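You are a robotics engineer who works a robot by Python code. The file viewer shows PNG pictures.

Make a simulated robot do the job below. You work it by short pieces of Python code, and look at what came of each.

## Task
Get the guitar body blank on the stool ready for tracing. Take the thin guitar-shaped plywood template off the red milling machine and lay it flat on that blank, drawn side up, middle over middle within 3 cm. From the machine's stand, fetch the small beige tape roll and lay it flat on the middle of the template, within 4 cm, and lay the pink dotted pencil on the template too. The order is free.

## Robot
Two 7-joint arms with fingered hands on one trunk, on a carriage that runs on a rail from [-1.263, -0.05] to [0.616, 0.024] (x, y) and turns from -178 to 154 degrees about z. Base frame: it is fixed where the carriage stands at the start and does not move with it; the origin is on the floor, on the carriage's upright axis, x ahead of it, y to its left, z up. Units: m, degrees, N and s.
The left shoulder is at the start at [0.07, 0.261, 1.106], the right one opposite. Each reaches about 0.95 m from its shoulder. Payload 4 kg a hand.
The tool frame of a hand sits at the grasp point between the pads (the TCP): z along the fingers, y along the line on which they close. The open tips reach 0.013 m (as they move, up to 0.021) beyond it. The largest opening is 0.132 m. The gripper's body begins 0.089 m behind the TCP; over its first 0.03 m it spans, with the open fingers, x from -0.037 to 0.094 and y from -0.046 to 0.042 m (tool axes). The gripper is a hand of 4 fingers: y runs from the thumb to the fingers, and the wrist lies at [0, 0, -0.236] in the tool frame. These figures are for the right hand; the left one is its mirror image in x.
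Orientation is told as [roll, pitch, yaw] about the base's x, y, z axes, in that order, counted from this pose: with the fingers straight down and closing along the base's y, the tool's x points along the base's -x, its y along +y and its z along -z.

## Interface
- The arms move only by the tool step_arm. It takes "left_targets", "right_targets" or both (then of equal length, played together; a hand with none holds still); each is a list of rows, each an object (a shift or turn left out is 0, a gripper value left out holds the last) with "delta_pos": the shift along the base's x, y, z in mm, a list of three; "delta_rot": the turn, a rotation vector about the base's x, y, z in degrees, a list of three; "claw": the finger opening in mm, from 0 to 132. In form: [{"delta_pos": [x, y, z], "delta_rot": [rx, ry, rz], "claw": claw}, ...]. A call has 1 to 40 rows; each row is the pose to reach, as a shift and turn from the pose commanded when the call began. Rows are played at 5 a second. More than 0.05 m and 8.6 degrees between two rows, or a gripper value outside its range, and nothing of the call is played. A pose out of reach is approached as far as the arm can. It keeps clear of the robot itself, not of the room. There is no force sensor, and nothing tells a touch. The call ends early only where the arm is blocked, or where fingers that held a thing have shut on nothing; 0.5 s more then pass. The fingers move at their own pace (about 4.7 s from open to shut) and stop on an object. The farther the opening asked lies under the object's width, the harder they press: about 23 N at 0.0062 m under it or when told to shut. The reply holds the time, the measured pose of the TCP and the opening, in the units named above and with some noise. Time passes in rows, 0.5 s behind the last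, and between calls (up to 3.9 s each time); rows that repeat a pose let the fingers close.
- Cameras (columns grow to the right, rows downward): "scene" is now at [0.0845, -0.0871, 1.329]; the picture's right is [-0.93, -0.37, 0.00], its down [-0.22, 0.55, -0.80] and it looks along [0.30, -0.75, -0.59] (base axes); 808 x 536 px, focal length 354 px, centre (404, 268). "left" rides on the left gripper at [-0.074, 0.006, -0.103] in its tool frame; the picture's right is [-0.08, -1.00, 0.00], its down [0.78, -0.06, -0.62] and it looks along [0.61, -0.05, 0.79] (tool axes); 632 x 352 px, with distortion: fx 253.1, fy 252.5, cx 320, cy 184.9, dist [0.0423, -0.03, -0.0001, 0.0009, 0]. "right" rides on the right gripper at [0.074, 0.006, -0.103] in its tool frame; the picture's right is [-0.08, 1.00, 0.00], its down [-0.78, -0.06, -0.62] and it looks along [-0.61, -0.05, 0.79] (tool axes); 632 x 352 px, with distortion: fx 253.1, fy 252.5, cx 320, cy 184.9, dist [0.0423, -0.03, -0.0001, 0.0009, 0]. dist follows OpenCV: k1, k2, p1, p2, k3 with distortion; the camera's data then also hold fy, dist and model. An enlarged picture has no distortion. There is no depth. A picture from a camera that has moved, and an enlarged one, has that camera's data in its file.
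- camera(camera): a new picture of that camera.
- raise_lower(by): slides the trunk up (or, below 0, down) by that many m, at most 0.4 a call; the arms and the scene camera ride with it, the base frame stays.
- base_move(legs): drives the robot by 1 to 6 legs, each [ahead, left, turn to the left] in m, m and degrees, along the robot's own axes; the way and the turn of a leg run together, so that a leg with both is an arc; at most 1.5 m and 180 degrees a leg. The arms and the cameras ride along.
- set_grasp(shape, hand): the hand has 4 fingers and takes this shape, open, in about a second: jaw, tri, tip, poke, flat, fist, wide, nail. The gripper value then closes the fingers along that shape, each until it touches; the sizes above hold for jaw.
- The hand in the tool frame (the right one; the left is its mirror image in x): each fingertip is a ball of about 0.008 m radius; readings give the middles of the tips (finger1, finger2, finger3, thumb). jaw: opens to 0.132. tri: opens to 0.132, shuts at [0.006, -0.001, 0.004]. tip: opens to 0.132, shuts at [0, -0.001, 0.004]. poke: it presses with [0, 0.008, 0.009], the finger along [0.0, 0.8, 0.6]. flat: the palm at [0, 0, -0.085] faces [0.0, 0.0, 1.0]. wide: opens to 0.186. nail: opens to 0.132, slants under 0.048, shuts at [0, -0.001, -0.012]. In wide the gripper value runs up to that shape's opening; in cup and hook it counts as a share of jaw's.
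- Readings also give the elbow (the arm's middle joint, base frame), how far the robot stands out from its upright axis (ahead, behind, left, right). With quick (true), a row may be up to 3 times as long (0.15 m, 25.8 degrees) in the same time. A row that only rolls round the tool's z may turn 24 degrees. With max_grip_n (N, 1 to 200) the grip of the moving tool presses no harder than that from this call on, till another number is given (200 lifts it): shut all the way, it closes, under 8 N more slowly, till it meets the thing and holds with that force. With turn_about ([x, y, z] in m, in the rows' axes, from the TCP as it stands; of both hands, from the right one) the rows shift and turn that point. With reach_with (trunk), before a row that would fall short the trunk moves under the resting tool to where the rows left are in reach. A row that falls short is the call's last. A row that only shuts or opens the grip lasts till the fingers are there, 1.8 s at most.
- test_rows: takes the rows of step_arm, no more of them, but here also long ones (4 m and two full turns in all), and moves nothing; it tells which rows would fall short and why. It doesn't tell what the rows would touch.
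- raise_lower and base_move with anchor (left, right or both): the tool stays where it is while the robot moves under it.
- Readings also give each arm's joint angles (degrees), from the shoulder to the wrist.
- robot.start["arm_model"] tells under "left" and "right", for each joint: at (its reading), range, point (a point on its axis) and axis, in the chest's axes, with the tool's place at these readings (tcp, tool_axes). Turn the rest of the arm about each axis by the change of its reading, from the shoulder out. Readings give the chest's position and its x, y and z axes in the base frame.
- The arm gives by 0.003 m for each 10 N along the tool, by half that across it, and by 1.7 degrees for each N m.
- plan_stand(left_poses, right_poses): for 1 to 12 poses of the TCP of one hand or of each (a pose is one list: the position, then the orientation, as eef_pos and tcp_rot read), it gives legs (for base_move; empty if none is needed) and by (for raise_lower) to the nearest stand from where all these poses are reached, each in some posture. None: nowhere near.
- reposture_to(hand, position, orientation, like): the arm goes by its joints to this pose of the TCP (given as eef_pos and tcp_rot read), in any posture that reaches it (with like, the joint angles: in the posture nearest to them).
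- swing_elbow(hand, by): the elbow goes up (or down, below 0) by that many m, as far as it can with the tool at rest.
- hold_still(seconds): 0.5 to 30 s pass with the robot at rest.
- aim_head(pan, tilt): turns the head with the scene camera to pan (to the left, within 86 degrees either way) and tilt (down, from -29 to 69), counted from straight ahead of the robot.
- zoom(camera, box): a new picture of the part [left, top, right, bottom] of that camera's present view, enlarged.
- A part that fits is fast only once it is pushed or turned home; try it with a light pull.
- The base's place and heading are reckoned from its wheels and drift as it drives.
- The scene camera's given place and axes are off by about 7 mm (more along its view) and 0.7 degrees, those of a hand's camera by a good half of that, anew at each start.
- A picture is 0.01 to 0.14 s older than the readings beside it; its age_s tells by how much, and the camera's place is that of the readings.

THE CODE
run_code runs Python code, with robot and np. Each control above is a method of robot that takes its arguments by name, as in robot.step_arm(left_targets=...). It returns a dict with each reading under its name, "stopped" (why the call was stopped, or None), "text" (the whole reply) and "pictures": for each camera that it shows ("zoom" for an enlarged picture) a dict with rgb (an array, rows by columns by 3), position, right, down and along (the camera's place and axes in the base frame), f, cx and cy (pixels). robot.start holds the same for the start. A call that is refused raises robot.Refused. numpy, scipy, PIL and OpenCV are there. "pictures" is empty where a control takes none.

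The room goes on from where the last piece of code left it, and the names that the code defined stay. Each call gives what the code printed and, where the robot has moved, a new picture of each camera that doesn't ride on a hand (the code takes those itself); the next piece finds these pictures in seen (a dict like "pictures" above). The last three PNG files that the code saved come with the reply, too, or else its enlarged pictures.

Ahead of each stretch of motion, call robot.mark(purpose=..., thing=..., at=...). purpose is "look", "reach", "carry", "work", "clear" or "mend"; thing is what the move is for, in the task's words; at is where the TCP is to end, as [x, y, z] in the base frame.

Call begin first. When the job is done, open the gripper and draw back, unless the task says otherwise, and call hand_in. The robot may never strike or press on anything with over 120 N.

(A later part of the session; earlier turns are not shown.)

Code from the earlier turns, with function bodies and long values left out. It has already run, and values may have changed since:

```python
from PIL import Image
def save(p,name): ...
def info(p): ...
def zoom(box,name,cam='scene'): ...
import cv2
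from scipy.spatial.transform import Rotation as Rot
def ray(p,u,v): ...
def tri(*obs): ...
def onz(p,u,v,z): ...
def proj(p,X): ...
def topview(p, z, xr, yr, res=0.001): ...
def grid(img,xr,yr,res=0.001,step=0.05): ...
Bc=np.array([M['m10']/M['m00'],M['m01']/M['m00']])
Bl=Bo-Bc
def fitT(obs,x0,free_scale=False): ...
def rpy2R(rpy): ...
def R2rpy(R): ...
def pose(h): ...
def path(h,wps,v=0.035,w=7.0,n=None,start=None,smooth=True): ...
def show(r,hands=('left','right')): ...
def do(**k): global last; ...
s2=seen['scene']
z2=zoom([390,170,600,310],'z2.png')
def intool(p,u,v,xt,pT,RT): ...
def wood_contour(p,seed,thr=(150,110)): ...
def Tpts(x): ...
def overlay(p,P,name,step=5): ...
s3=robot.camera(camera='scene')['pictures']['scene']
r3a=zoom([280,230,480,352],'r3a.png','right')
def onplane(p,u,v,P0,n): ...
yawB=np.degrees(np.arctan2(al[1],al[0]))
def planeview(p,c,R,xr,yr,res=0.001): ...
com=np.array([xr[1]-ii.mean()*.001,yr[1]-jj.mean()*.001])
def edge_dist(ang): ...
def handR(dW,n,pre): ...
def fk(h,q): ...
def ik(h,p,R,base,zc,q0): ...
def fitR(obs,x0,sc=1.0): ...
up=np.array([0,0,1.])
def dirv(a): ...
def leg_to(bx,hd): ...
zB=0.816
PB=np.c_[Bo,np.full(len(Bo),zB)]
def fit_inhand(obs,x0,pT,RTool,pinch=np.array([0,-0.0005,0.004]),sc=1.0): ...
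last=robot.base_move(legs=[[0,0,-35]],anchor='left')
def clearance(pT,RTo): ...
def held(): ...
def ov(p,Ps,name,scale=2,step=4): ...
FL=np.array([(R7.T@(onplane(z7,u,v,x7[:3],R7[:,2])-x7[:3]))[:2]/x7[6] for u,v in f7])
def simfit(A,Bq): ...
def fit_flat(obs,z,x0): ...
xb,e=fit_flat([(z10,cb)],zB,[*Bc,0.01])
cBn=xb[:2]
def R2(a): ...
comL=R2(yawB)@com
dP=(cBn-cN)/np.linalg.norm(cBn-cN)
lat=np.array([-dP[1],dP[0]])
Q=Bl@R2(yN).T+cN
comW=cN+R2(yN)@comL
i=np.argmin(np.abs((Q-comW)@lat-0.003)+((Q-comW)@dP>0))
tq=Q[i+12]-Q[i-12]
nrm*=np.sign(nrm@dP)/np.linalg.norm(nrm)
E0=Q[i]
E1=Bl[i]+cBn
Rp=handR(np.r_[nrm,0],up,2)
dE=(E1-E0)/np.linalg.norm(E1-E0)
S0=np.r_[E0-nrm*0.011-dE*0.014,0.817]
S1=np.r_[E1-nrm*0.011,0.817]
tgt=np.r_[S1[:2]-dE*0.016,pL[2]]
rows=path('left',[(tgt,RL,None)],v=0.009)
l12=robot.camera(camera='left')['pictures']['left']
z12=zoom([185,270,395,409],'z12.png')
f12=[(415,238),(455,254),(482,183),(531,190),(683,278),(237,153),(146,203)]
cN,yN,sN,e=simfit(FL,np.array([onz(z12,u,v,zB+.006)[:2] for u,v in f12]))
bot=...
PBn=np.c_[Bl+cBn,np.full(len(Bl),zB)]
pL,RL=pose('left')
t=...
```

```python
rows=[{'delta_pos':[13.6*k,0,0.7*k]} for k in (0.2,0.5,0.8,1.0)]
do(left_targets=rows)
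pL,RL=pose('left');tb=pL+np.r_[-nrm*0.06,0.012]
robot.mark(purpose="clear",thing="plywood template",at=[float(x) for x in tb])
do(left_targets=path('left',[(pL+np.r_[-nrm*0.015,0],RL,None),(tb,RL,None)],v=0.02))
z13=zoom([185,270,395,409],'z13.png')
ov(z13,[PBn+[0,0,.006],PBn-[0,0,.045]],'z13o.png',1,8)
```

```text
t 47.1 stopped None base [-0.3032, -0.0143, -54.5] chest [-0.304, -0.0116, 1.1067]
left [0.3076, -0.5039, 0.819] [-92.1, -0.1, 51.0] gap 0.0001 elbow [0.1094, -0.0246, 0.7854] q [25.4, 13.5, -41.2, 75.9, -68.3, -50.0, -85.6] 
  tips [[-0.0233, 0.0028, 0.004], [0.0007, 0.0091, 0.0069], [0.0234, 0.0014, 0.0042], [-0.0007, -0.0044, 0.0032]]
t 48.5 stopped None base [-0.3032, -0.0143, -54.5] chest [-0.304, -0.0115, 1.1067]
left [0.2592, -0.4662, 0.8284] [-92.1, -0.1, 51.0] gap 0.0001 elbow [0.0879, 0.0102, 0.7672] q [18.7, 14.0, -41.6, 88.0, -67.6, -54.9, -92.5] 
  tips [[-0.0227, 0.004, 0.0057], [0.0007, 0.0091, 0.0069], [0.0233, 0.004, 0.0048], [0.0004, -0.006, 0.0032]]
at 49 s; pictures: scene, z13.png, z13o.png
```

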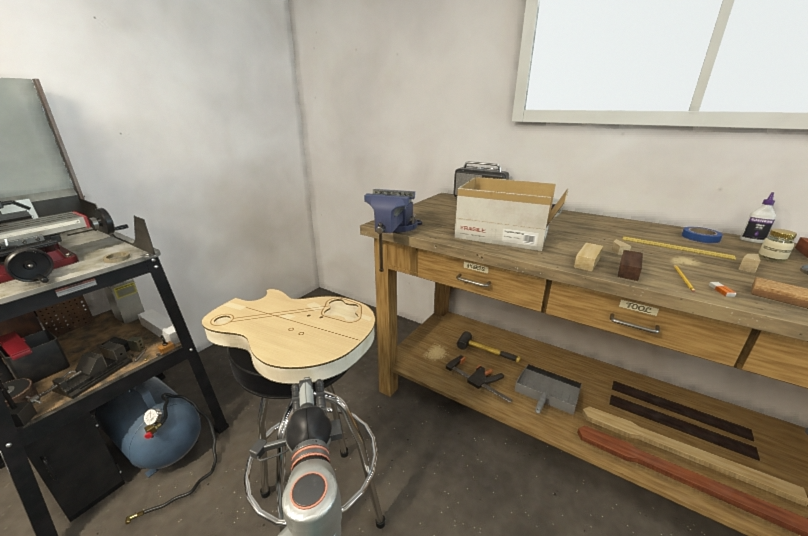

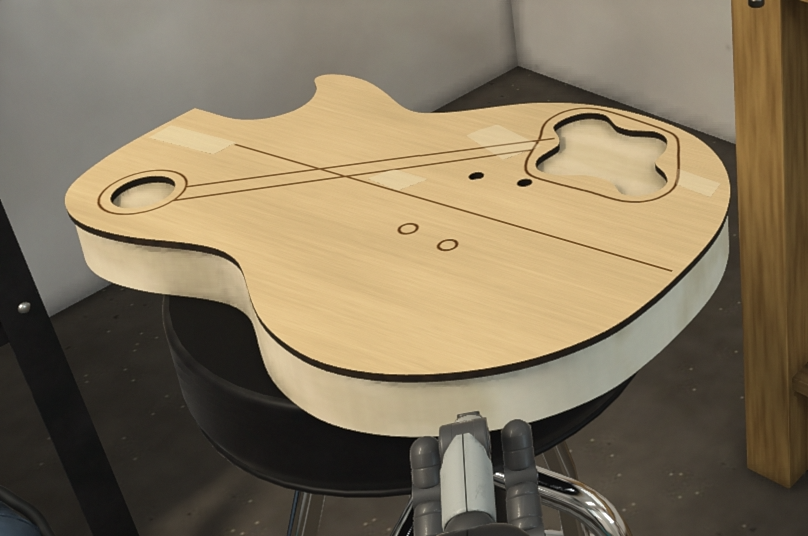

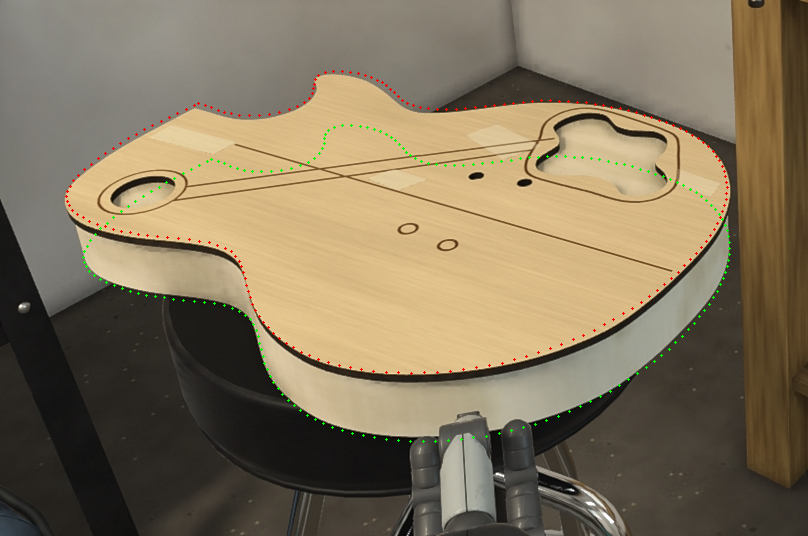

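```python
f13=[(408,229),(448,245),(476,176),(524,183),(672,270),(235,145),(143,193)]
cN,yN,sN,e=simfit(FL,np.array([onz(z13,u,v,zB+.006)[:2] for u,v in f13]));print(cN,yN,sN,e,'left',cBn-cN)
print('tape',tri((z2,607,350),(r3a,262,175)))
print('mill head',tri((s2,478,127),(s3,529,140)),tri((s2,506,126),(s3,573,139)),'switch',tri((s2,427,146),(s3,441,164)),tri((s2,456,146),(s3,485,164)))
def rel2w(p,base=None):
    x,y,h=base or last['robot x, y, heading'];return np.r_[np.array([x,y])+R2(h)@np.array(p[:2]),p[2]]
hd=last['robot x, y, heading'][2]
LT=rel2w([0.575,0.035,1.0]);RLT=rpy2R([0,0,105+hd]);RTg=rel2w([0.66,-0.30,1.05]);RRT=rpy2R([0,0,-75+hd])
print(LT,RTg,rel2w([0.575,0.035,1.0],[.6,.024,-15]),rel2w([0.66,-0.30,1.05],[.6,.024,-15]))
rl=path('left',[(LT,RLT,None)],n=20);rr=path('right',[(RTg,RRT,100)],n=20)
t=robot.test_rows(left_targets=rl,right_targets=rr);print(t['text'],t.keys())
```

```text
[ 0.485  -0.6085] 1.327673946319629 0.9945743307336049 0.0011785668742170083 left [ 0.004  -0.0022]
tape (array([ 1.1936, -0.4642,  0.8865]), [0.0, 0.0])
mill head (array([ 1.3053, -0.2246,  1.2839]), [0.0002, 0.0002]) (array([ 1.3066, -0.3096,  1.2862]), [0.0003, 0.0003]) switch (array([ 1.5752, -0.0863,  1.1998]), [0.0017, 0.0017]) (array([ 1.5104, -0.1899,  1.208 ]), [0.0005, 0.0005])
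[ 0.0592 -0.4621  1.    ] [-0.1642 -0.7258  1.05  ] [ 1.1645 -0.091   1.    ] [ 1.1599 -0.4366  1.05  ]
left hand would fall short: row 12, 13, 14, 15, 16, 17, 18, 19, 20 (row 12: the arm would meet the robot's body; short by 0.015 m and 5.0 degrees; another posture of the arm reaches the last pose; with reach_with the robot looks for a place from which the rows are in reach)
left fingertips at the last pose, as now bent (base frame): [[0.072, -0.442, 0.998], [0.053, -0.456, 0.997], [0.042, -0.477, 0.998], [0.065, -0.466, 1.0]]
right fingertips at the last pose, as now bent (base frame): [[-0.092, -0.755, 1.044], [-0.106, -0.773, 1.044], [-0.121, -0.79, 1.044], [-0.222, -0.678, 1.045]] dict_keys(['stopped', 'text', 'left hand would fall short', 'left fingertips at the last pose, as now bent (base frame)', 'right fingertips at the last pose, as now bent (base frame)', 'pictures'])
at 49 s; pictures: scene
```

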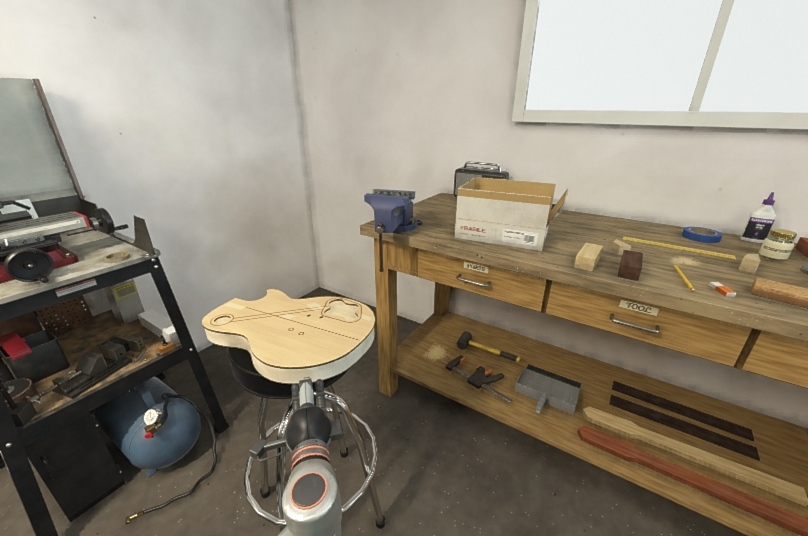

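```python
base=last['robot x, y, heading']
def track(h,rows):
    p0,Rs=pose(h);q=np.array(last[h+'_joint angles'],float)
    for i,r in enumerate(rows):
        q,e,el=ik(h,p0+np.array(r['delta_pos'])/1000,Rot.from_rotvec(r['delta_rot'],degrees=True).as_matrix()@Rs,base,last['chest position'][2],q)
        if i%3==1: print(i,q,e,el)
track('left',rl)
print(ik('left',LT,RLT,base,1.106,np.array([98,20,-83,80,-85,99,50.])))
pL,RL=pose('left')
def tr(name,wps,**k):
    rows=path('left',wps,**k);print(name,len(rows),robot.test_rows(left_targets=rows)['text'].split('\n')[0][:230]);return rows
for z in (0.96,):
    tr('low',[(np.r_[LT[:2],z],RLT,None)])
for yw in (20,0,-30,-60,-129.5):
    tr('yaw%d'%yw,[(LT,rpy2R([0,0,yw]),None)])
for y1 in (0,-20):
    tr('via%d'%y1,[((pL*0.4+LT*0.6)+[0,-0.06,-0.03],rpy2R([-80,0,y1]),None),(LT,RLT,None)])
tr('pitch first',[([0.15,-0.44,0.85],rpy2R([-30,0,51]),None),(LT,RLT,None)])
```

```text
1 [ 18.  13. -41.  92. -62. -57. -99.] 0.0 [0.082 0.007 0.765]
4 [  20.    7.  -41.  104.  -42.  -73. -123.] 0.0 [ 0.056 -0.031  0.766]
7 [  27.   -3.  -38.  109.  -30.  -95. -138.] 0.0 [ 0.032 -0.099  0.789]
10 [  37.  -13.  -32.  107.  -23. -115. -145.] 0.0 [ 0.005 -0.169  0.834]
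13 [  37.  -23.  -26.  105.  -28. -115. -152.] 45.7 [-0.049 -0.194  0.853]
16 [  37.  -23.  -27.  107.  -21. -115. -146.] 104.8 [-0.048 -0.196  0.854]
19 [  38.  -23.  -27.  108.  -16. -115. -141.] 129.7 [-0.047 -0.198  0.857]
(array([100.,  15., -84.,  72., -84., 101.,  73.]), 0.0, array([ 0.214, -0.176,  1.171]))
low 17 every row is in reach
yaw20 18 every row is in reach
yaw0 19 every row is in reach
yaw-30 21 every row is in reach
yaw-60 24 left hand would fall short: row 19, 20, 21, 22, 23, 24 (row 19: joint 7 at its end (1 is at the shoulder); short by 0.014 m and 7.0 degrees; another posture of the arm reaches the last pose; with reach_with the robot looks for a p
yaw-129 32 every row is in reach
via0 26 every row is in reach
via-20 31 every row is in reach
pitch first 18 every row is in reach
at 49 s; pictures: scene
```

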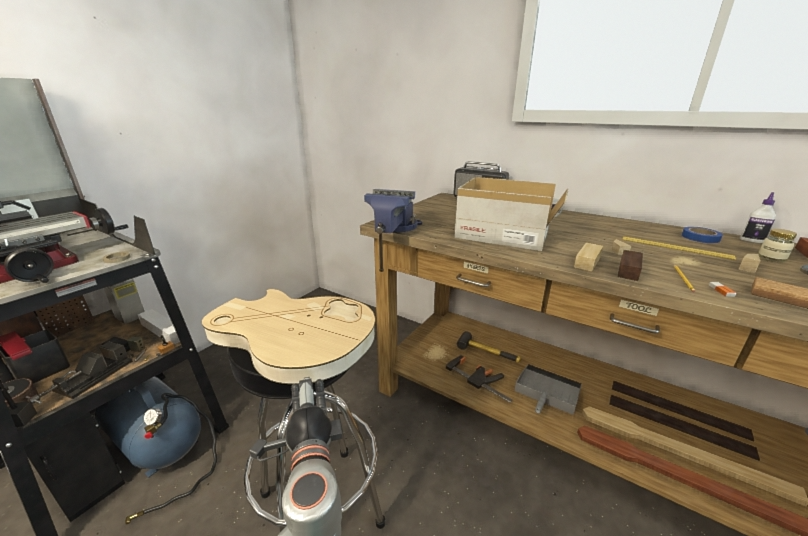

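```python
wl=[([0.15,-0.44,0.85],rpy2R([-30,0,51]),None),(LT,RLT,None)]
tr('cont',wl+[(rel2w([0.618,0.037,0.886]),RLT,None),(rel2w([0.60,0.02,1.02]),RLT,None),(rel2w([0.62,0.0,0.835]),RLT,None)])
robot.mark(purpose="reach",thing="pink dotted pencil (left hand) and beige tape roll (right hand)",at=[1.207,-0.098,0.887])
last=robot.set_grasp(shape='nail',hand='left');show(last,['left'])
rl=path('left',wl,n=21);rr=path('right',[(RTg,RRT,100)],n=21)
for r in rl: r['claw']=20
t=robot.test_rows(left_targets=rl,right_targets=rr)['text'];print(t)
if t.startswith('every'): do(left_targets=rl,right_targets=rr)
```

```text
cont 33 every row is in reach
t 49.4 stopped None base [-0.3032, -0.0143, -54.5] chest [-0.304, -0.0116, 1.1067]
left [0.2592, -0.4664, 0.8283] [-92.1, 0.0, 51.1] gap 0.1325 elbow [0.0879, 0.0102, 0.7672] q [18.8, 14.0, -41.6, 87.9, -67.7, -55.0, -92.4] 
  tips [[-0.0231, 0.0986, -0.0095], [0.0002, 0.0705, 0.0071], [0.0232, 0.0989, -0.0096], [0.0004, -0.0698, 0.0061]]
every row is in reach
left fingertips at the last pose, as now bent (base frame): [[-0.002, -0.381, 1.013], [0.005, -0.417, 0.996], [-0.032, -0.416, 1.012], [0.114, -0.506, 0.997]]
right fingertips at the last pose, as now bent (base frame): [[-0.092, -0.755, 1.044], [-0.106, -0.773, 1.044], [-0.121, -0.79, 1.044], [-0.222, -0.678, 1.045]]
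t 55.9 stopped None base [-0.3032, -0.0143, -54.5] chest [-0.3039, -0.0115, 1.1067]
left [0.0593, -0.4621, 1.0033] [-0.1, 0.1, 50.2] gap 0.0199 elbow [0.2219, -0.1662, 1.172] q [99.6, 16.5, -81.1, 95.5, 100.4, -100.5, -84.6] 
  tips [[-0.0235, 0.1034, -0.0123], [-0.0002, 0.0184, -0.0116], [0.0227, 0.102, -0.0122], [0.0001, -0.0203, -0.0125]]
right [-0.164, -0.7261, 1.0498] [-0.1, 0.0, -129.7] gap 0.0986 elbow [-0.4594, -0.5521, 1.2794] q [-56.0, 146.8, 62.9, 80.1, 118.6, -88.7, 24.9] 
  tips [[0.0236, 0.0576, 0.0051], [0.0003, 0.058, 0.0055], [-0.024, 0.0576, 0.0053], [-0.0003, -0.0599, 0.004]]
at 56 s; pictures: scene
```

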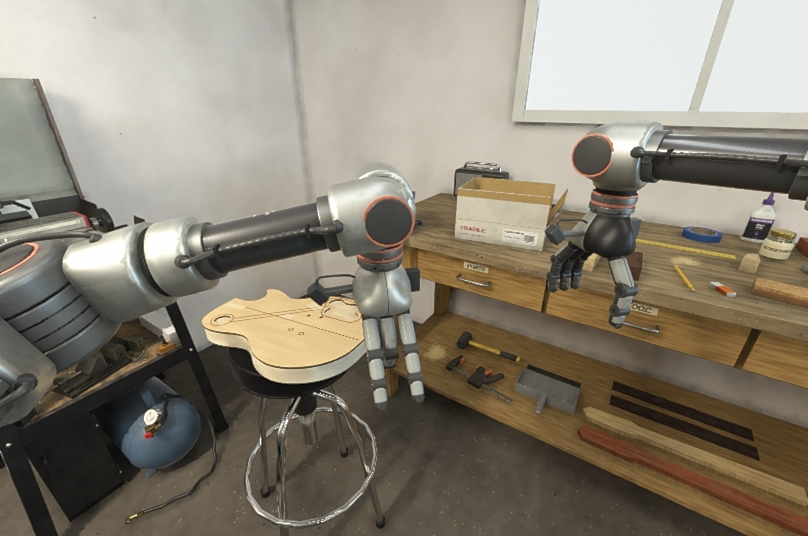

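```python
lg=leg_to(0.59,-15);print(lg)
last=robot.base_move(legs=[lg]);show(last)
l14=robot.camera(camera='left')['pictures']['left'];r14=robot.camera(camera='right')['pictures']['right']
th=np.linspace(0,2*np.pi,200)
def circ(c,r): return np.array(c)+np.c_[r*np.cos(th),r*np.sin(th),0*th]
pen=np.linspace([1.2035,-0.003,0.8818],[1.2105,-0.183,0.8785],100)
ov(l14,[pen],'l14.png');ov(r14,[circ([1.1936,-0.4642,0.8865],0.039)],'r14.png')
z14=zoom([290,270,680,470],'z14.png')
```

```text
[0.7281704264157888, 0.548841050583068, 39.5]
t 61.1 stopped None base [0.5902, 0.0224, -15.4] chest [0.5898, 0.0232, 1.1068]
left [1.156, -0.0979, 1.0019] [0.1, 0.1, 89.4] gap 0.0199 elbow [1.0939, 0.2339, 1.1727] q [99.6, 16.5, -81.1, 95.5, 100.4, -100.5, -84.6] 
  tips [[-0.0235, 0.1034, -0.0123], [-0.0002, 0.0184, -0.0116], [0.0227, 0.102, -0.0122], [0.0001, -0.0203, -0.0125]]
right [1.1476, -0.4447, 1.0496] [-0.1, 0.0, -90.5] gap 0.0989 elbow [0.8072, -0.4965, 1.2801] q [-56.0, 146.7, 62.8, 80.2, 118.6, -88.7, 24.8] 
  tips [[0.0236, 0.0576, 0.0051], [0.0003, 0.058, 0.0055], [-0.024, 0.0576, 0.0053], [-0.0003, -0.0599, 0.004]]
at 61 s; pictures: scene, l14.png, r14.png, z14.png
```

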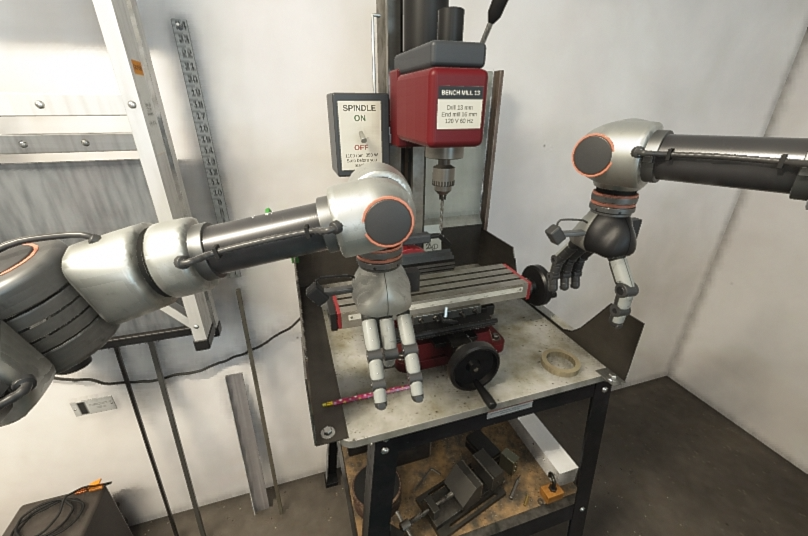

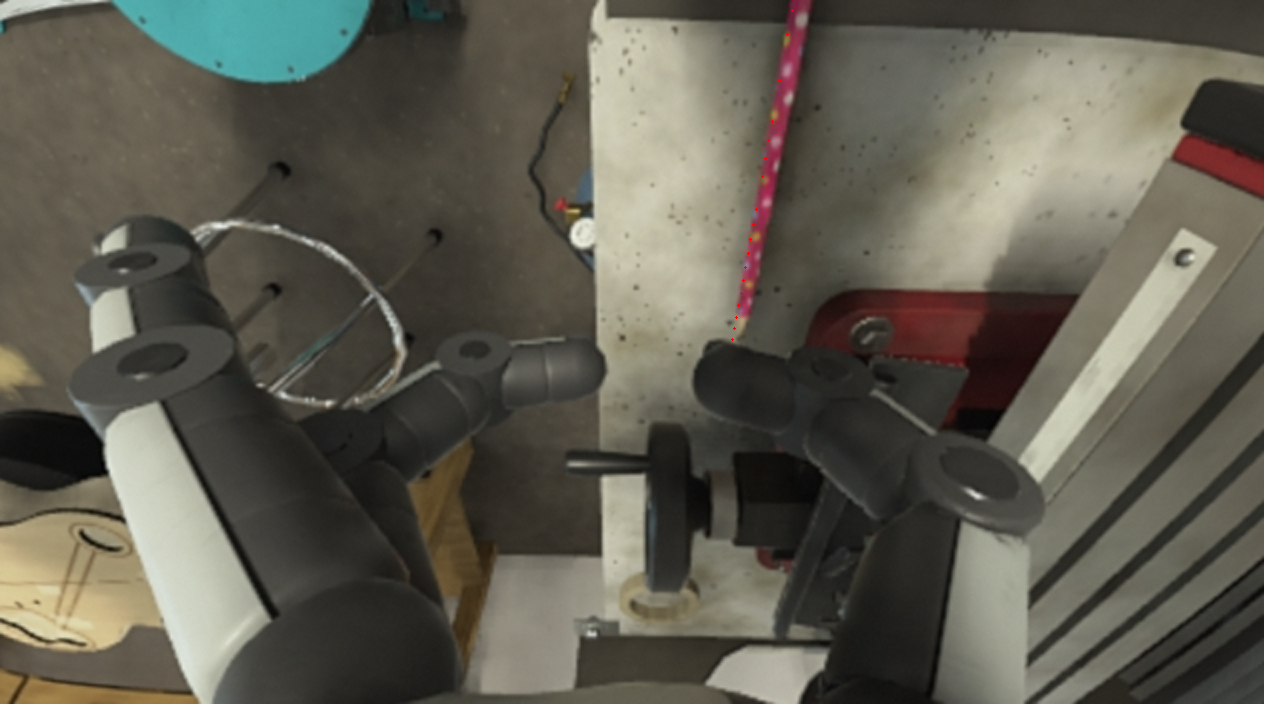

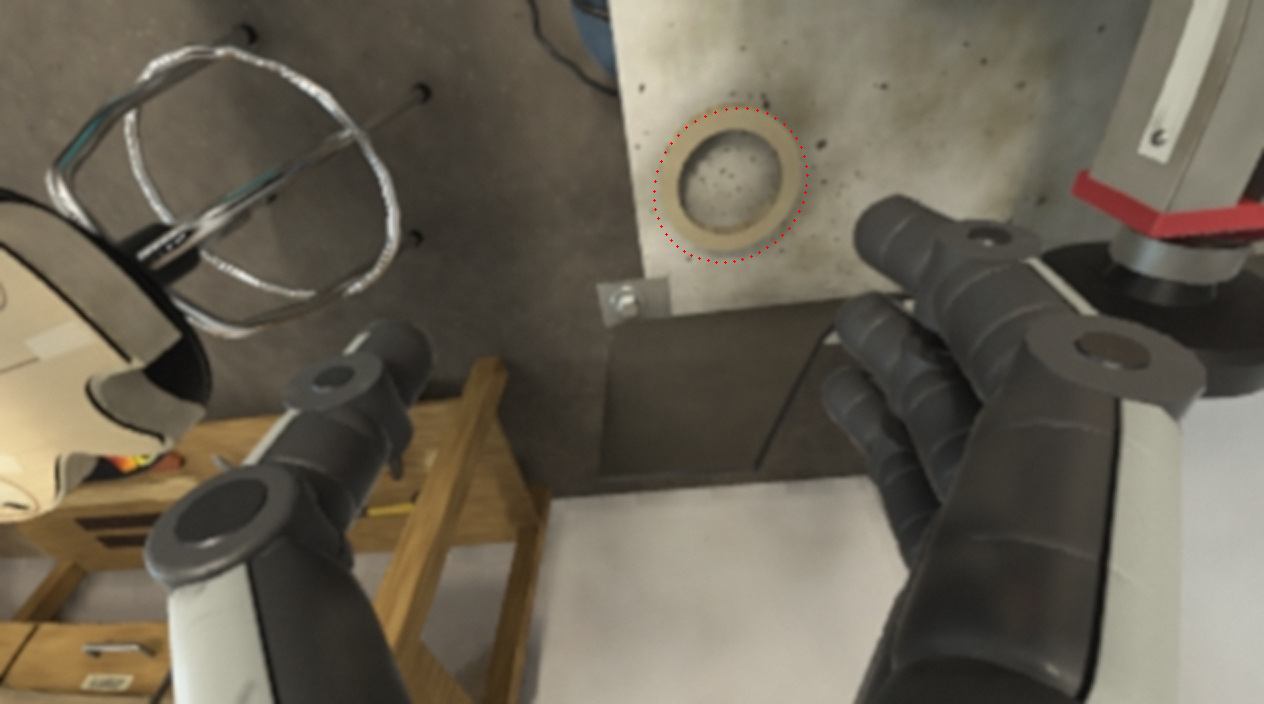

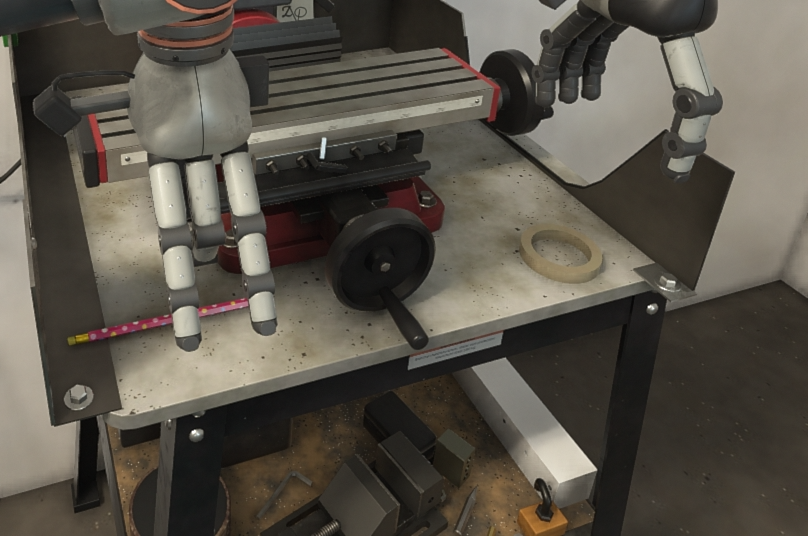

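```python
print('guardL',onz(z14,52,424,0.876),'eraser',onz(z14,68,342,0.881),'boltL',onz(z14,78,392,0.882),'boltR',onz(z14,669,279,0.883),tri((z14,669,279),(r14,312,151)))
print('tape',tri((z14,561,248),(r14,365.5,90)),tri((z14,561,248),(r14,365.5,90),(l14,330,300)))
for v,u in ((5,400),(60,389),(110,381),(155,372)): print(onz(l14,u,v,0.879))
l14z=zoom([280,0,490,117],'l14z.png','left');r14z=zoom([270,30,480,147],'r14z.png','right')
pL14,RL14=pose('left');pR14,RR14=pose('right')
def tipsimg(h,p):
    pT,Rt=pose(h);tips=np.array(last[h+'_fingertips'])@Rt.T+pT;im=p['rgb'].copy();im=cv2.resize(im,None,fx=2,fy=2)
    for t,(u,v) in zip(tips,proj(p,tips)):
        dd=t-p['position'];e1=np.cross(dd,p['down']);e1/=np.linalg.norm(e1);e2=np.cross(dd,e1);e2/=np.linalg.norm(e2)
        cv2.polylines(im,[np.round(2*proj(p,t+0.008*(np.outer(np.cos(th),e1)+np.outer(np.sin(th),e2)))).astype(np.int32)],True,(255,0,0),1)
    return im
a_=robot.zoom(camera='left',box=[220,130,430,247])['pictures']['zoom'];b_=robot.zoom(camera='right',box=[160,70,490,254])['pictures']['zoom']
Image.fromarray(np.vstack([tipsimg('left',a_),tipsimg('right',b_)])).save('tips.png')
```

```text
guardL [1.1324 0.0146 0.876 ] eraser [ 1.2037 -0.0019  0.881 ] boltL [ 1.1506 -0.0061  0.882 ] boltR [ 1.1322 -0.5348  0.883 ] (array([ 1.1309, -0.5288,  0.8847]), [0.0032, 0.0032])
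tape (array([ 1.1923, -0.4606,  0.8872]), [0.0033, 0.0033]) (array([ 1.1957, -0.4636,  0.8794]), [0.0056, 0.003, 0.0031])
[ 1.2082 -0.032   0.879 ]
[ 1.2089 -0.0684  0.879 ]
[ 1.2117 -0.1102  0.879 ]
[ 1.2129 -0.1584  0.879 ]
at 61 s; pictures: l14z.png, r14z.png, tips.png
```

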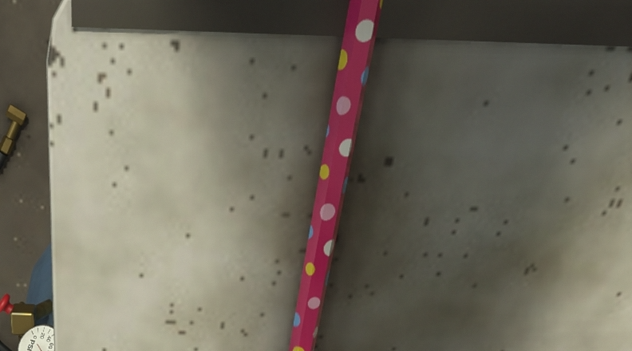

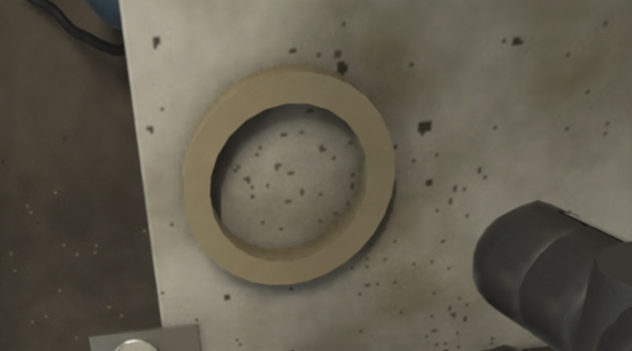

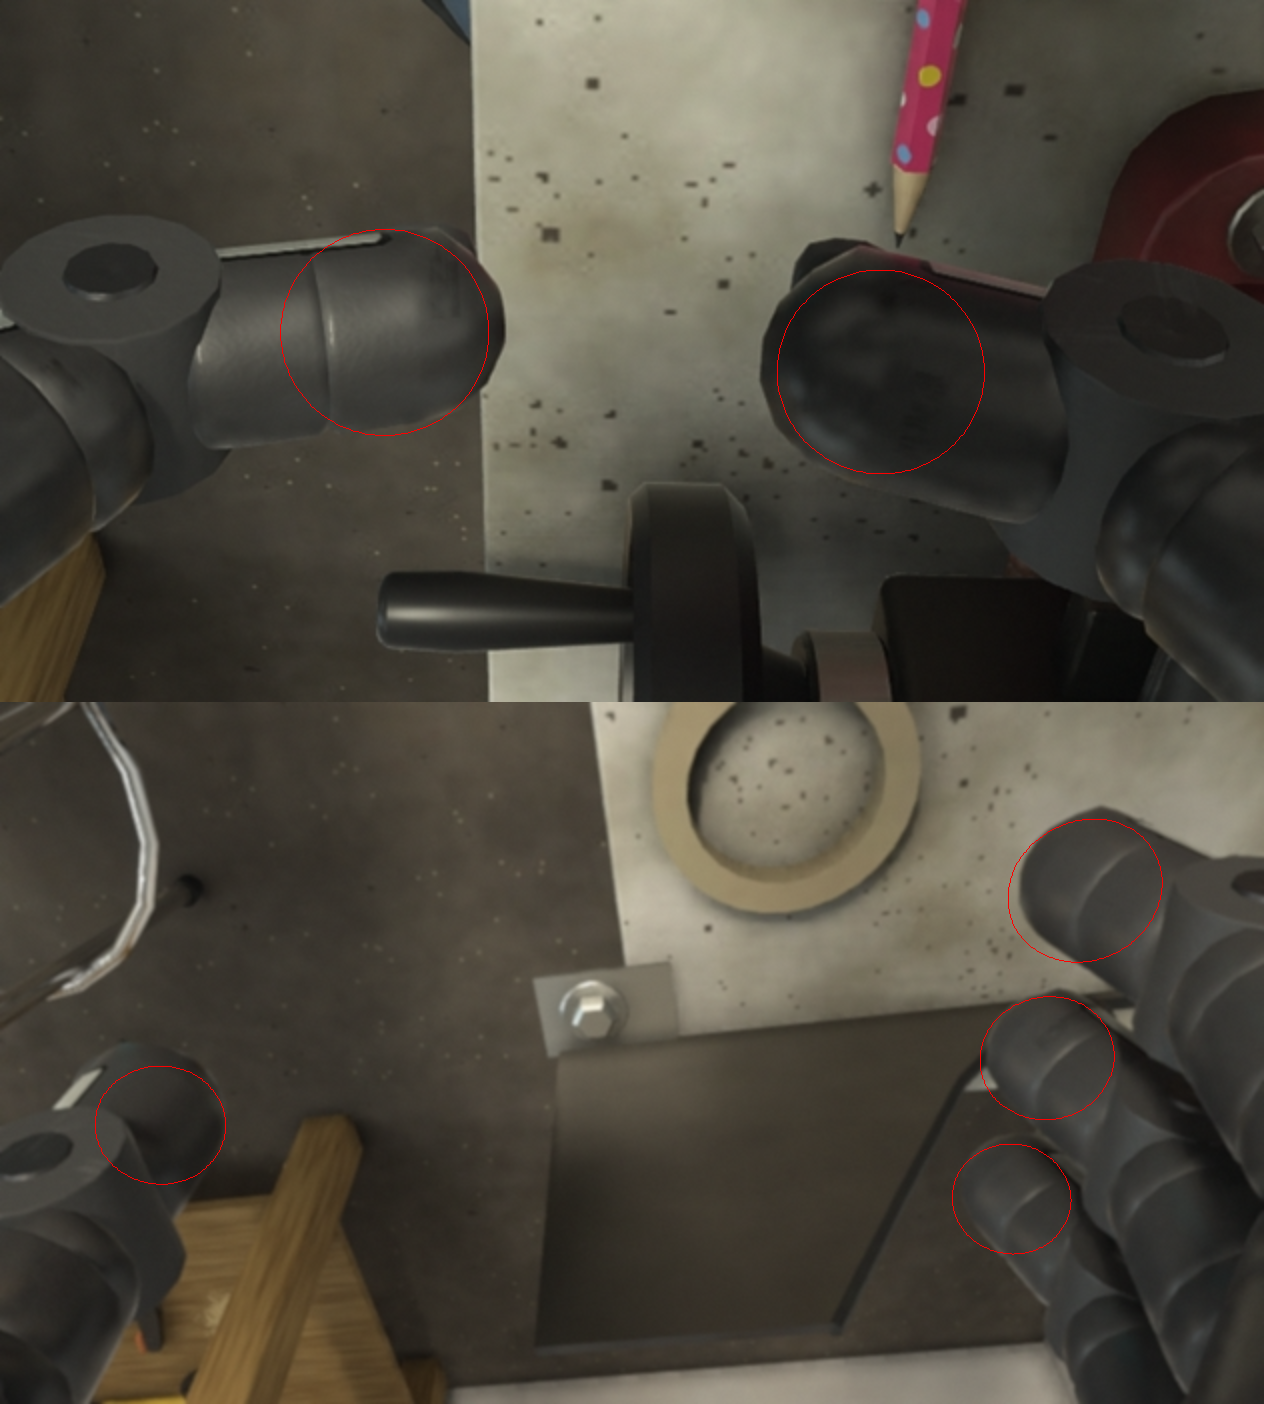

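```python
RLp=rpy2R([0,0,92.2]);RRt=rpy2R([0,0,-90])
rl=path('left',[([1.207,-0.103,0.955],RLp,None),([1.209,-0.103,0.908],RLp,None)],n=10)
rr=path('right',[([1.189,-0.459,0.99],RRt,None),([1.192,-0.461,0.935],RRt,None)],n=10)
t=robot.test_rows(left_targets=rl+[dict(rl[-1],delta_pos=list(np.array(rl[-1]['delta_pos'])-[0,0,42]))],right_targets=rr+[dict(rr[-1],delta_pos=list(np.array(rr[-1]['delta_pos'])-[0,0,49]))])['text'];print(t)
if t.startswith('every'):
    do(left_targets=rl,right_targets=rr)
    l15z=zoom([200,0,470,150],'l15z.png','left');r15z=zoom([170,10,470,177],'r15z.png','right')
    l15=robot.camera(camera='left')['pictures']['left'];r15=robot.camera(camera='right')['pictures']['right']
    z15=zoom([290,270,680,470],'z15.png')
```

```text
right hand would fall short: row 4, 5, 6, 7, 8, 9, 10, 11 (row 4: joint 1, 2 at its end (1 is at the shoulder); short by 0.013 m and 0.0 degrees; another posture of the arm reaches the last pose; with reach_with the robot looks for a place from which the rows are in reach)
left fingertips at the last pose, as now bent (base frame): [[1.105, -0.084, 0.878], [1.191, -0.104, 0.878], [1.107, -0.13, 0.878], [1.228, -0.102, 0.879]]
right fingertips at the last pose, as now bent (base frame): [[1.251, -0.437, 0.88], [1.251, -0.46, 0.88], [1.251, -0.483, 0.88], [1.133, -0.46, 0.881]]
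at 61 s; pictures: scene
```

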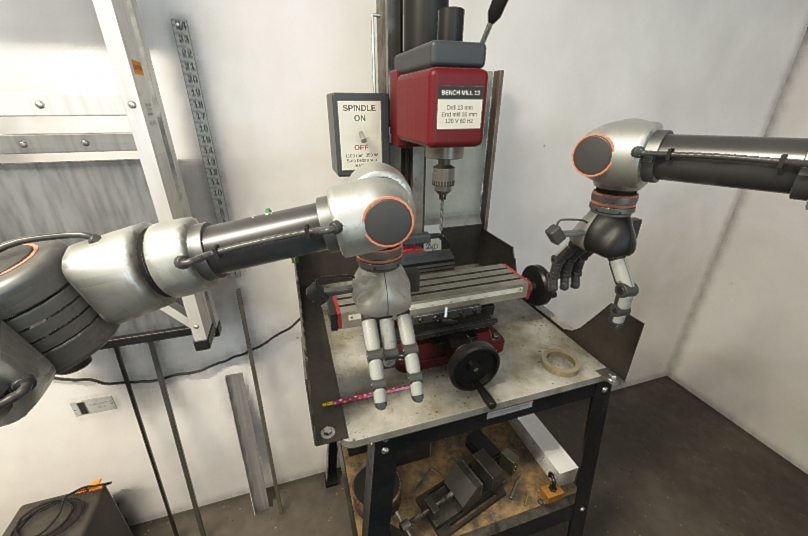

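```python
qr=np.array(last['right_joint angles'],float);ql=np.array(last['left_joint angles'],float)
for bx,hd in [(0.59,-15.4),(0.612,-15),(0.612,-10),(0.612,-7),(0.61,-4),(0.59,-2)]:
    b=[bx,bx*.0394,hd]
    print(bx,hd,*ik('right',np.array([1.192,-0.461,0.885]),RRt,b,1.106,qr),'|',*ik('left',np.array([1.209,-0.103,0.868]),RLp,b,1.106,ql))
for bx,hd in [(0.61,-55),(0.61,-62),(0.61,-70),(0.61,-78),(0.61,-88)]:
    b=[bx,bx*.0394,hd]
    print(bx,hd,*ik('right',np.array([0.49,-0.61,0.836]),rpy2R([0,0,-85+hd]),b,1.106,qr),'|',*ik('left',np.array([0.60,-0.585,0.82]),rpy2R([0,0,97+hd]),b,1.106,ql))
```

```text
0.59 -15.4 [-66. 147.  52.  83. 113. -66.  24.] 18.3 [ 0.834 -0.504  1.221] | [ 89.  15. -89.  87.  89. -91. -90.] 0.0 [1.099 0.223 1.101]
0.612 -15 [-66. 147.  52.  82. 114. -69.  23.] 3.3 [ 0.86  -0.501  1.221] | [ 89.  15. -89.  92.  89. -91. -87.] 0.0 [1.12  0.229 1.101]
0.612 -10 [-66. 138.  55.  88. 109. -73.  27.] 0.0 [ 0.865 -0.522  1.208] | [ 89.   8. -90.  85.  89. -90. -91.] 0.0 [1.097 0.222 1.102]
0.612 -7 [-64. 132.  54.  92. 107. -74.  29.] 0.0 [ 0.866 -0.532  1.206] | [ 90.   3. -90.  81.  90. -90. -93.] 0.0 [1.083 0.217 1.103]
0.61 -4 [-62. 127.  52.  94. 106. -74.  30.] 0.0 [ 0.867 -0.539  1.202] | [ 90.  -2. -90.  76.  90. -90. -96.] 0.0 [1.065 0.21  1.104]
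0.59 -2 [-63. 127.  52.  92. 106. -75.  29.] 0.0 [ 0.865 -0.532  1.2  ] | [  90.   -7.  -90.   66.   90.  -90. -103.] 0.0 [1.032 0.192 1.106]
0.61 -55 [-61.  99.  53. 127.  88. -80.  40.] 0.0 [ 0.186 -0.46   1.13 ] | [ 82. -23. -93.  71.  78. -71. -78.] 65.7 [ 0.909 -0.252  1.058]
0.61 -62 [-62. 114.  51. 122.  92. -73.  47.] 0.0 [ 0.196 -0.459  1.169] | [ 84. -23. -92.  64.  82. -78. -86.] 35.8 [ 0.873 -0.287  1.068]
0.61 -70 [-65. 129.  52. 115.  97. -68.  52.] 0.0 [ 0.212 -0.448  1.194] | [ 84. -23. -92.  54.  85. -87. -96.] 2.8 [ 0.828 -0.321  1.073]
0.61 -78 [-66. 144.  52. 106. 103. -63.  55.] 0.0 [ 0.235 -0.43   1.216] | [ 86. -10. -93.  68.  87. -86. -95.] 0.0 [ 0.862 -0.363  1.08 ]
0.61 -88 [-66. 147.  53. 110.  98. -51.  65.] 49.2 [ 0.18  -0.367  1.222] | [ 86.   6. -92.  83.  86. -87. -96.] 0.0 [ 0.895 -0.409  1.077]
at 61 s; pictures: none, as the robot has not moved
```

```python
last=robot.base_move(legs=[leg_to(0.61,-8)],anchor='both');show(last)
rl=path('left',[([1.207,-0.103,0.955],RLp,None),([1.209,-0.103,0.908],RLp,None)],n=10)
rr=path('right',[([1.189,-0.459,0.99],RRt,None),([1.192,-0.461,0.935],RRt,None)],n=10)
t=robot.test_rows(left_targets=rl+[dict(rl[-1],delta_pos=list(np.array(rl[-1]['delta_pos'])-[0,0,42]))],right_targets=rr+[dict(rr[-1],delta_pos=list(np.array(rr[-1]['delta_pos'])-[0,0,49]))])['text'];print(t)
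if t.startswith('every'):
    l14z=zoom([280,0,490,117],'l14z.png','left');r14z=zoom([270,30,480,147],'r14z.png','right')
    do(left_targets=rl,right_targets=rr)
    l15z=zoom([200,0,470,150],'l15z.png','left');r15z=zoom([170,10,470,177],'r15z.png','right')
    l15=robot.camera(camera='left')['pictures']['left'];r15=robot.camera(camera='right')['pictures']['right']
    z15=zoom([330,270,740,490],'z15.png')
    Image.fromarray(np.vstack([np.hstack([l14z['rgb'],r14z['rgb']]),np.hstack([l15z['rgb'],r15z['rgb']])])).save('pair.png')
    Image.fromarray(np.hstack([l15['rgb'],r15['rgb']])).save('full.png')
```

```text
t 63.0 stopped None base [0.6108, 0.0237, -8.1] chest [0.6098, 0.0243, 1.1072]
left [1.1555, -0.1004, 1.0023] [-0.1, 0.3, 89.3] gap 0.0199 elbow [1.0795, 0.2288, 1.1727] q [99.3, 6.4, -80.1, 90.5, 99.5, -100.4, -86.7] 
  tips [[-0.0235, 0.1034, -0.0123], [-0.0002, 0.0184, -0.0116], [0.0227, 0.102, -0.0122], [0.0001, -0.0203, -0.0125]]
right [1.1449, -0.4463, 1.0489] [0.0, 0.0, -90.5] gap 0.0989 elbow [0.8165, -0.5312, 1.2764] q [-47.8, 132.1, 57.3, 94.2, 116.8, -89.2, 30.4] 
  tips [[0.0236, 0.0576, 0.0051], [0.0003, 0.058, 0.0055], [-0.024, 0.0576, 0.0053], [-0.0003, -0.0599, 0.004]]
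every row is in reach
left fingertips at the last pose, as now bent (base frame): [[1.104, -0.084, 0.878], [1.19, -0.104, 0.877], [1.107, -0.13, 0.878], [1.228, -0.102, 0.878]]
right fingertips at the last pose, as now bent (base frame): [[1.251, -0.438, 0.88], [1.251, -0.461, 0.88], [1.251, -0.484, 0.88], [1.133, -0.461, 0.881]]
t 65.4 stopped None base [0.6109, 0.0236, -8.1] chest [0.6099, 0.0241, 1.1071]
left [1.2075, -0.1026, 0.9083] [0.1, 0.3, 92.0] gap 0.0199 elbow [1.0839, 0.2178, 1.1173] q [91.7, 4.8, -86.1, 81.9, 91.3, -94.0, -92.5] 
  tips [[-0.0235, 0.1034, -0.0123], [-0.0002, 0.0184, -0.0116], [0.0227, 0.102, -0.0122], [0.0001, -0.0203, -0.0125]]
right [1.1911, -0.4608, 0.9344] [-0.3, 0.0, -90.0] gap 0.0989 elbow [0.8567, -0.5204, 1.2354] q [-59.9, 135.6, 53.6, 88.3, 112.2, -77.5, 26.4] 
  tips [[0.0236, 0.0576, 0.0051], [0.0003, 0.058, 0.0055], [-0.024, 0.0576, 0.0053], [-0.0003, -0.0599, 0.004]]
at 65 s; pictures: scene, z15.png, pair.png, full.png
```

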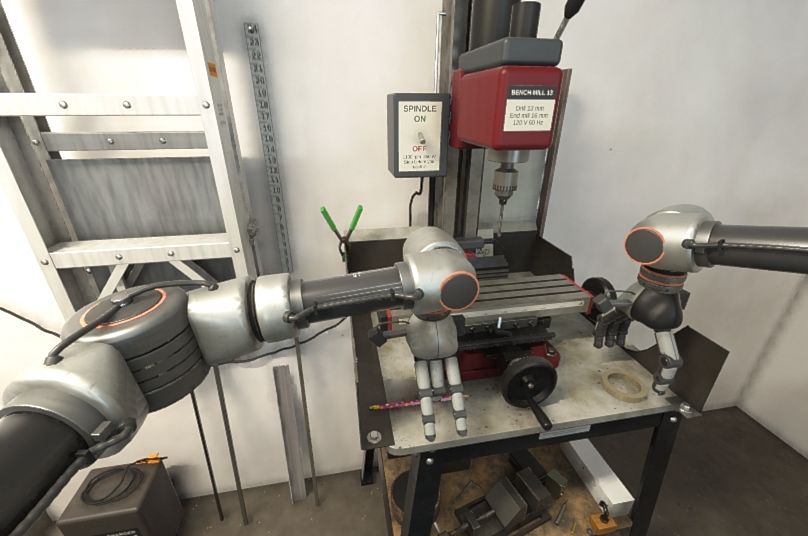

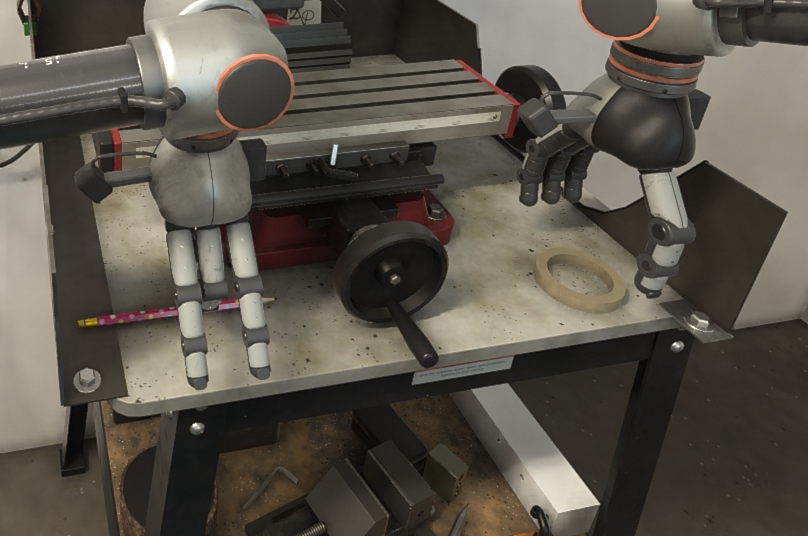

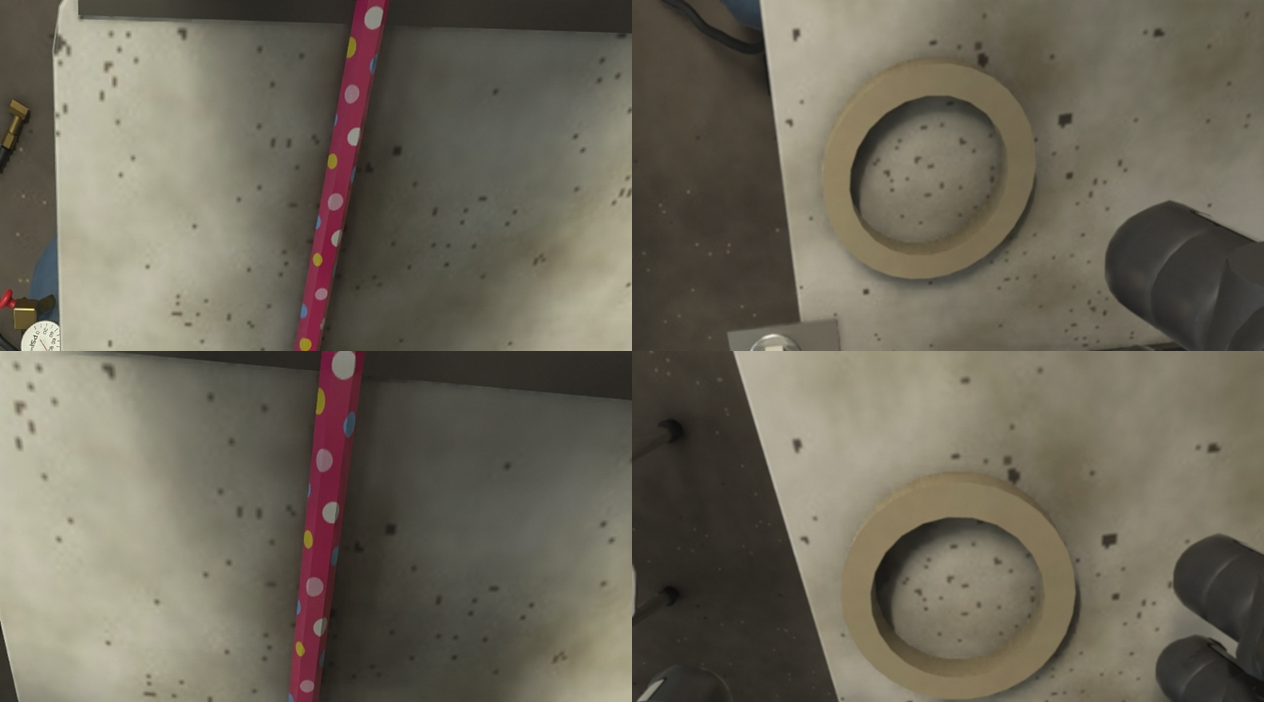

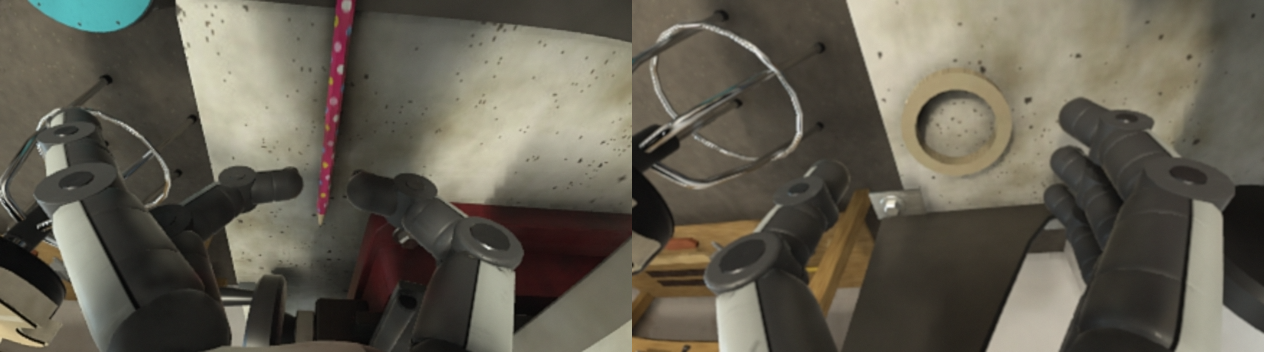

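```python
for a1,a2 in [((397,151),(391,529)),((182,34),(109,371)),((495,91),(507,466)),((196,226),(157,602)),((540,260),(559,658)),((121,174),(59,540)),((583,150),(611,540))]:
    print('L',*tri((l14z,*a1),(l15z,a2[0],a2[1]-351)))
for a1,a2 in [((352,94),(324,460)),((335,202),(314,587)),((321,294),(307,686))]:
    print('Ldot',*tri((l14z,*a1),(l15z,a2[0],a2[1]-351)))
for a1,a2 in [((1065,120),(1109,540)),((796,35),(797,445)),((1158,33),(1213,448)),((1069,176),(1116,597)),((790,122),(805,540)),((918,160),(951,580))]:
    print('R',*tri((r14z,a1[0]-632,a1[1]),(r15z,a2[0]-632,a2[1]-351)))
for u,v in [(341,20),(323,180),(305,345)]: print('pen',onz(l15z,u,v,0.878))
print('point',onz(l15,321,226,0.877))
inn=[(871,590),(890,545),(950,517),(1010,532),(1043,585),(1027,643),(960,676),(895,650)]
inn1=[(850,178),(868,127),(935,95),(990,112),(1007,165),(985,222),(920,255),(866,230)]
def cfit(P):
    A=np.c_[2*P[:,:2],np.ones(len(P))];s=np.linalg.lstsq(A,(P[:,:2]**2).sum(1),rcond=None)[0];return s[:2],np.sqrt(s[2]+s[:2]@s[:2])
for z in (0.88,0.885,0.89):
    print(z,cfit(np.array([onz(r15z,u-632,v-351,z) for u,v in inn])),cfit(np.array([onz(r14z,u-632,v,z) for u,v in inn1])))
print('outer',onz(r15z,841-632,595-351,.885),onz(r15z,1076-632,590-351,.885))
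a1=onz(r15z,960-632,676-351,.885);print('inner wall foot',onplane(r15z,962-632,659-351,a1,[0,1,0]))
print('guard',onz(r15,990-632,211,0.873),onz(z15,61,405,0.876))
```

```text
L [ 1.2296 -0.066   0.8606] [0.0015, 0.0015]
L [ 1.1651 -0.0416  0.8678] [0.0015, 0.0015]
L [ 1.2533 -0.05    0.8582] [0.0014, 0.0014]
L [ 1.1742 -0.0887  0.8659] [0.0015, 0.0015]
L [ 1.2898 -0.098   0.8483] [0.0006, 0.0006]
L [ 1.1513 -0.076   0.8662] [0.0013, 0.0013]
L [ 1.3024 -0.069   0.8254] [0.0006, 0.0006]
Ldot [ 1.2097 -0.051   0.8751] [0.0015, 0.0015]
Ldot [ 1.2124 -0.0786  0.8703] [0.0014, 0.0014]
Ldot [ 1.2148 -0.106   0.8684] [0.0012, 0.0012]
R [ 1.2439 -0.4518  0.8634] [0.0003, 0.0003]
R [ 1.1514 -0.4159  0.869 ] [0.0003, 0.0003]
R [ 1.2706 -0.4266  0.8647] [0.0006, 0.0006]
R [ 1.2472 -0.4705  0.8667] [0.0005, 0.0005]
R [ 1.1473 -0.4423  0.8696] [0.0, 0.0]
R [ 1.1919 -0.4597  0.8677] [0.0002, 0.0002]
pen [ 1.2099 -0.0342  0.878 ]
pen [ 1.211  -0.0624  0.878 ]
pen [ 1.2128 -0.1026  0.878 ]
point [ 1.2157 -0.1727  0.877 ]
0.88 (array([ 1.1938, -0.4626]), np.float64(0.02732113994379985)) (array([ 1.1936, -0.4623]), np.float64(0.02735090030843977))
0.885 (array([ 1.1939, -0.4602]), np.float64(0.026453802167811152)) (array([ 1.1928, -0.4607]), np.float64(0.026845151412194197))
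0.89 (array([ 1.1941, -0.4578]), np.float64(0.02558646439184866)) (array([ 1.192, -0.459]), np.float64(0.0263394025159871))
outer [ 1.1588 -0.4547  0.885 ] [ 1.23   -0.4585  0.885 ]
inner wall foot [ 1.1939 -0.4868  0.8742]
guard [ 1.2184 -0.5461  0.873 ] [1.1313 0.0143 0.876 ]
at 65 s; pictures: none, as the robot has not moved
```

```python
def scale_z(pa,pb,xr,yr,maskf,z0=0.87):
    res=0.0003
    def prep(p):
        g=cv2.cvtColor(topview(p,z0,xr,yr,res),cv2.COLOR_RGB2GRAY).astype(np.float32);v=cv2.erode((g>0).astype(np.uint8),np.ones((25,25),np.uint8))
        return cv2.GaussianBlur(g,(0,0),1.2)/(cv2.GaussianBlur(g,(0,0),8)+1)-1,v
    A,va=prep(pa);Bq,vb=prep(pb)
    pts=cv2.goodFeaturesToTrack(Bq,150,0.003,10,mask=va&vb)[:,0].astype(int);PA=[];PBq=[]
    for j,i in pts:
        X=np.array([xr[1]-i*res,yr[1]-j*res])
        if not maskf(X) or min(i,j)<36 or i>A.shape[0]-37 or j>A.shape[1]-37: continue
        r=cv2.matchTemplate(A[i-35:i+36,j-35:j+36],Bq[i-14:i+15,j-14:j+15],cv2.TM_CCOEFF_NORMED);_,mx,_,(u,v)=cv2.minMaxLoc(r)
        if mx<0.85 or min(u,v)<1 or max(u,v)>41: continue
        du=0.5*(r[v,u-1]-r[v,u+1])/(r[v,u-1]-2*r[v,u]+r[v,u+1]);dv=0.5*(r[v-1,u]-r[v+1,u])/(r[v-1,u]-2*r[v,u]+r[v+1,u])
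        PBq.append(X);PA.append(X-res*np.array([v+dv-21,u+du-21]))
    PA=np.array(PA);PBq=np.array(PBq);k=np.linalg.norm(PA-PBq-np.median(PA-PBq,0),axis=1)<0.0015;PA=PA[k];PBq=PBq[k]
    c,y,s,e=simfit(PA,PBq);ha=pa['position'][2];hb=pb['position'][2]
    # (ha-z)/(ha-z0) = s*(hb-z)/(hb-z0)
    a=1/(ha-z0);b=s/(hb-z0);return (b*hb-a*ha)/(b-a),len(PA),y,e,np.median(PA-PBq,0)
print(scale_z(l14z,l15z,(1.14,1.30),(-0.12,-0.03),lambda X:abs(X[0]-1.21)>0.012 and X[1]<-0.042))
print(scale_z(r14z,r15z,(1.135,1.30),(-0.51,-0.39),lambda X:not 0.018<np.linalg.norm(X-[1.194,-0.466])<0.046 and X[0]>1.147 and not(X[0]>1.26 and X[1]<-0.45)))
print(l14z['position'],l15z['position'],r14z['position'],r15z['position'])
# wide-baseline checks: scene camera with hand cameras
zt=zoom([590,355,700,428],'zt.png');zp=zoom([355,375,485,461],'zp.png')
```

```text
(np.float64(0.8646114254869613), 37, np.float64(0.05819606118752906), np.float64(0.0005274596736050911), array([ 0.0006, -0.0035]))
(np.float64(0.8723997034850757), 28, np.float64(0.024498475146879084), np.float64(0.00011788042046935164), array([-0.0008, -0.0001]))
[ 1.1489 -0.026   1.1054] [ 1.1987 -0.0268  1.0115] [ 1.1517 -0.3721  1.1504] [ 1.1976 -0.3865  1.0375]
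at 65 s; pictures: zt.png, zp.png
```

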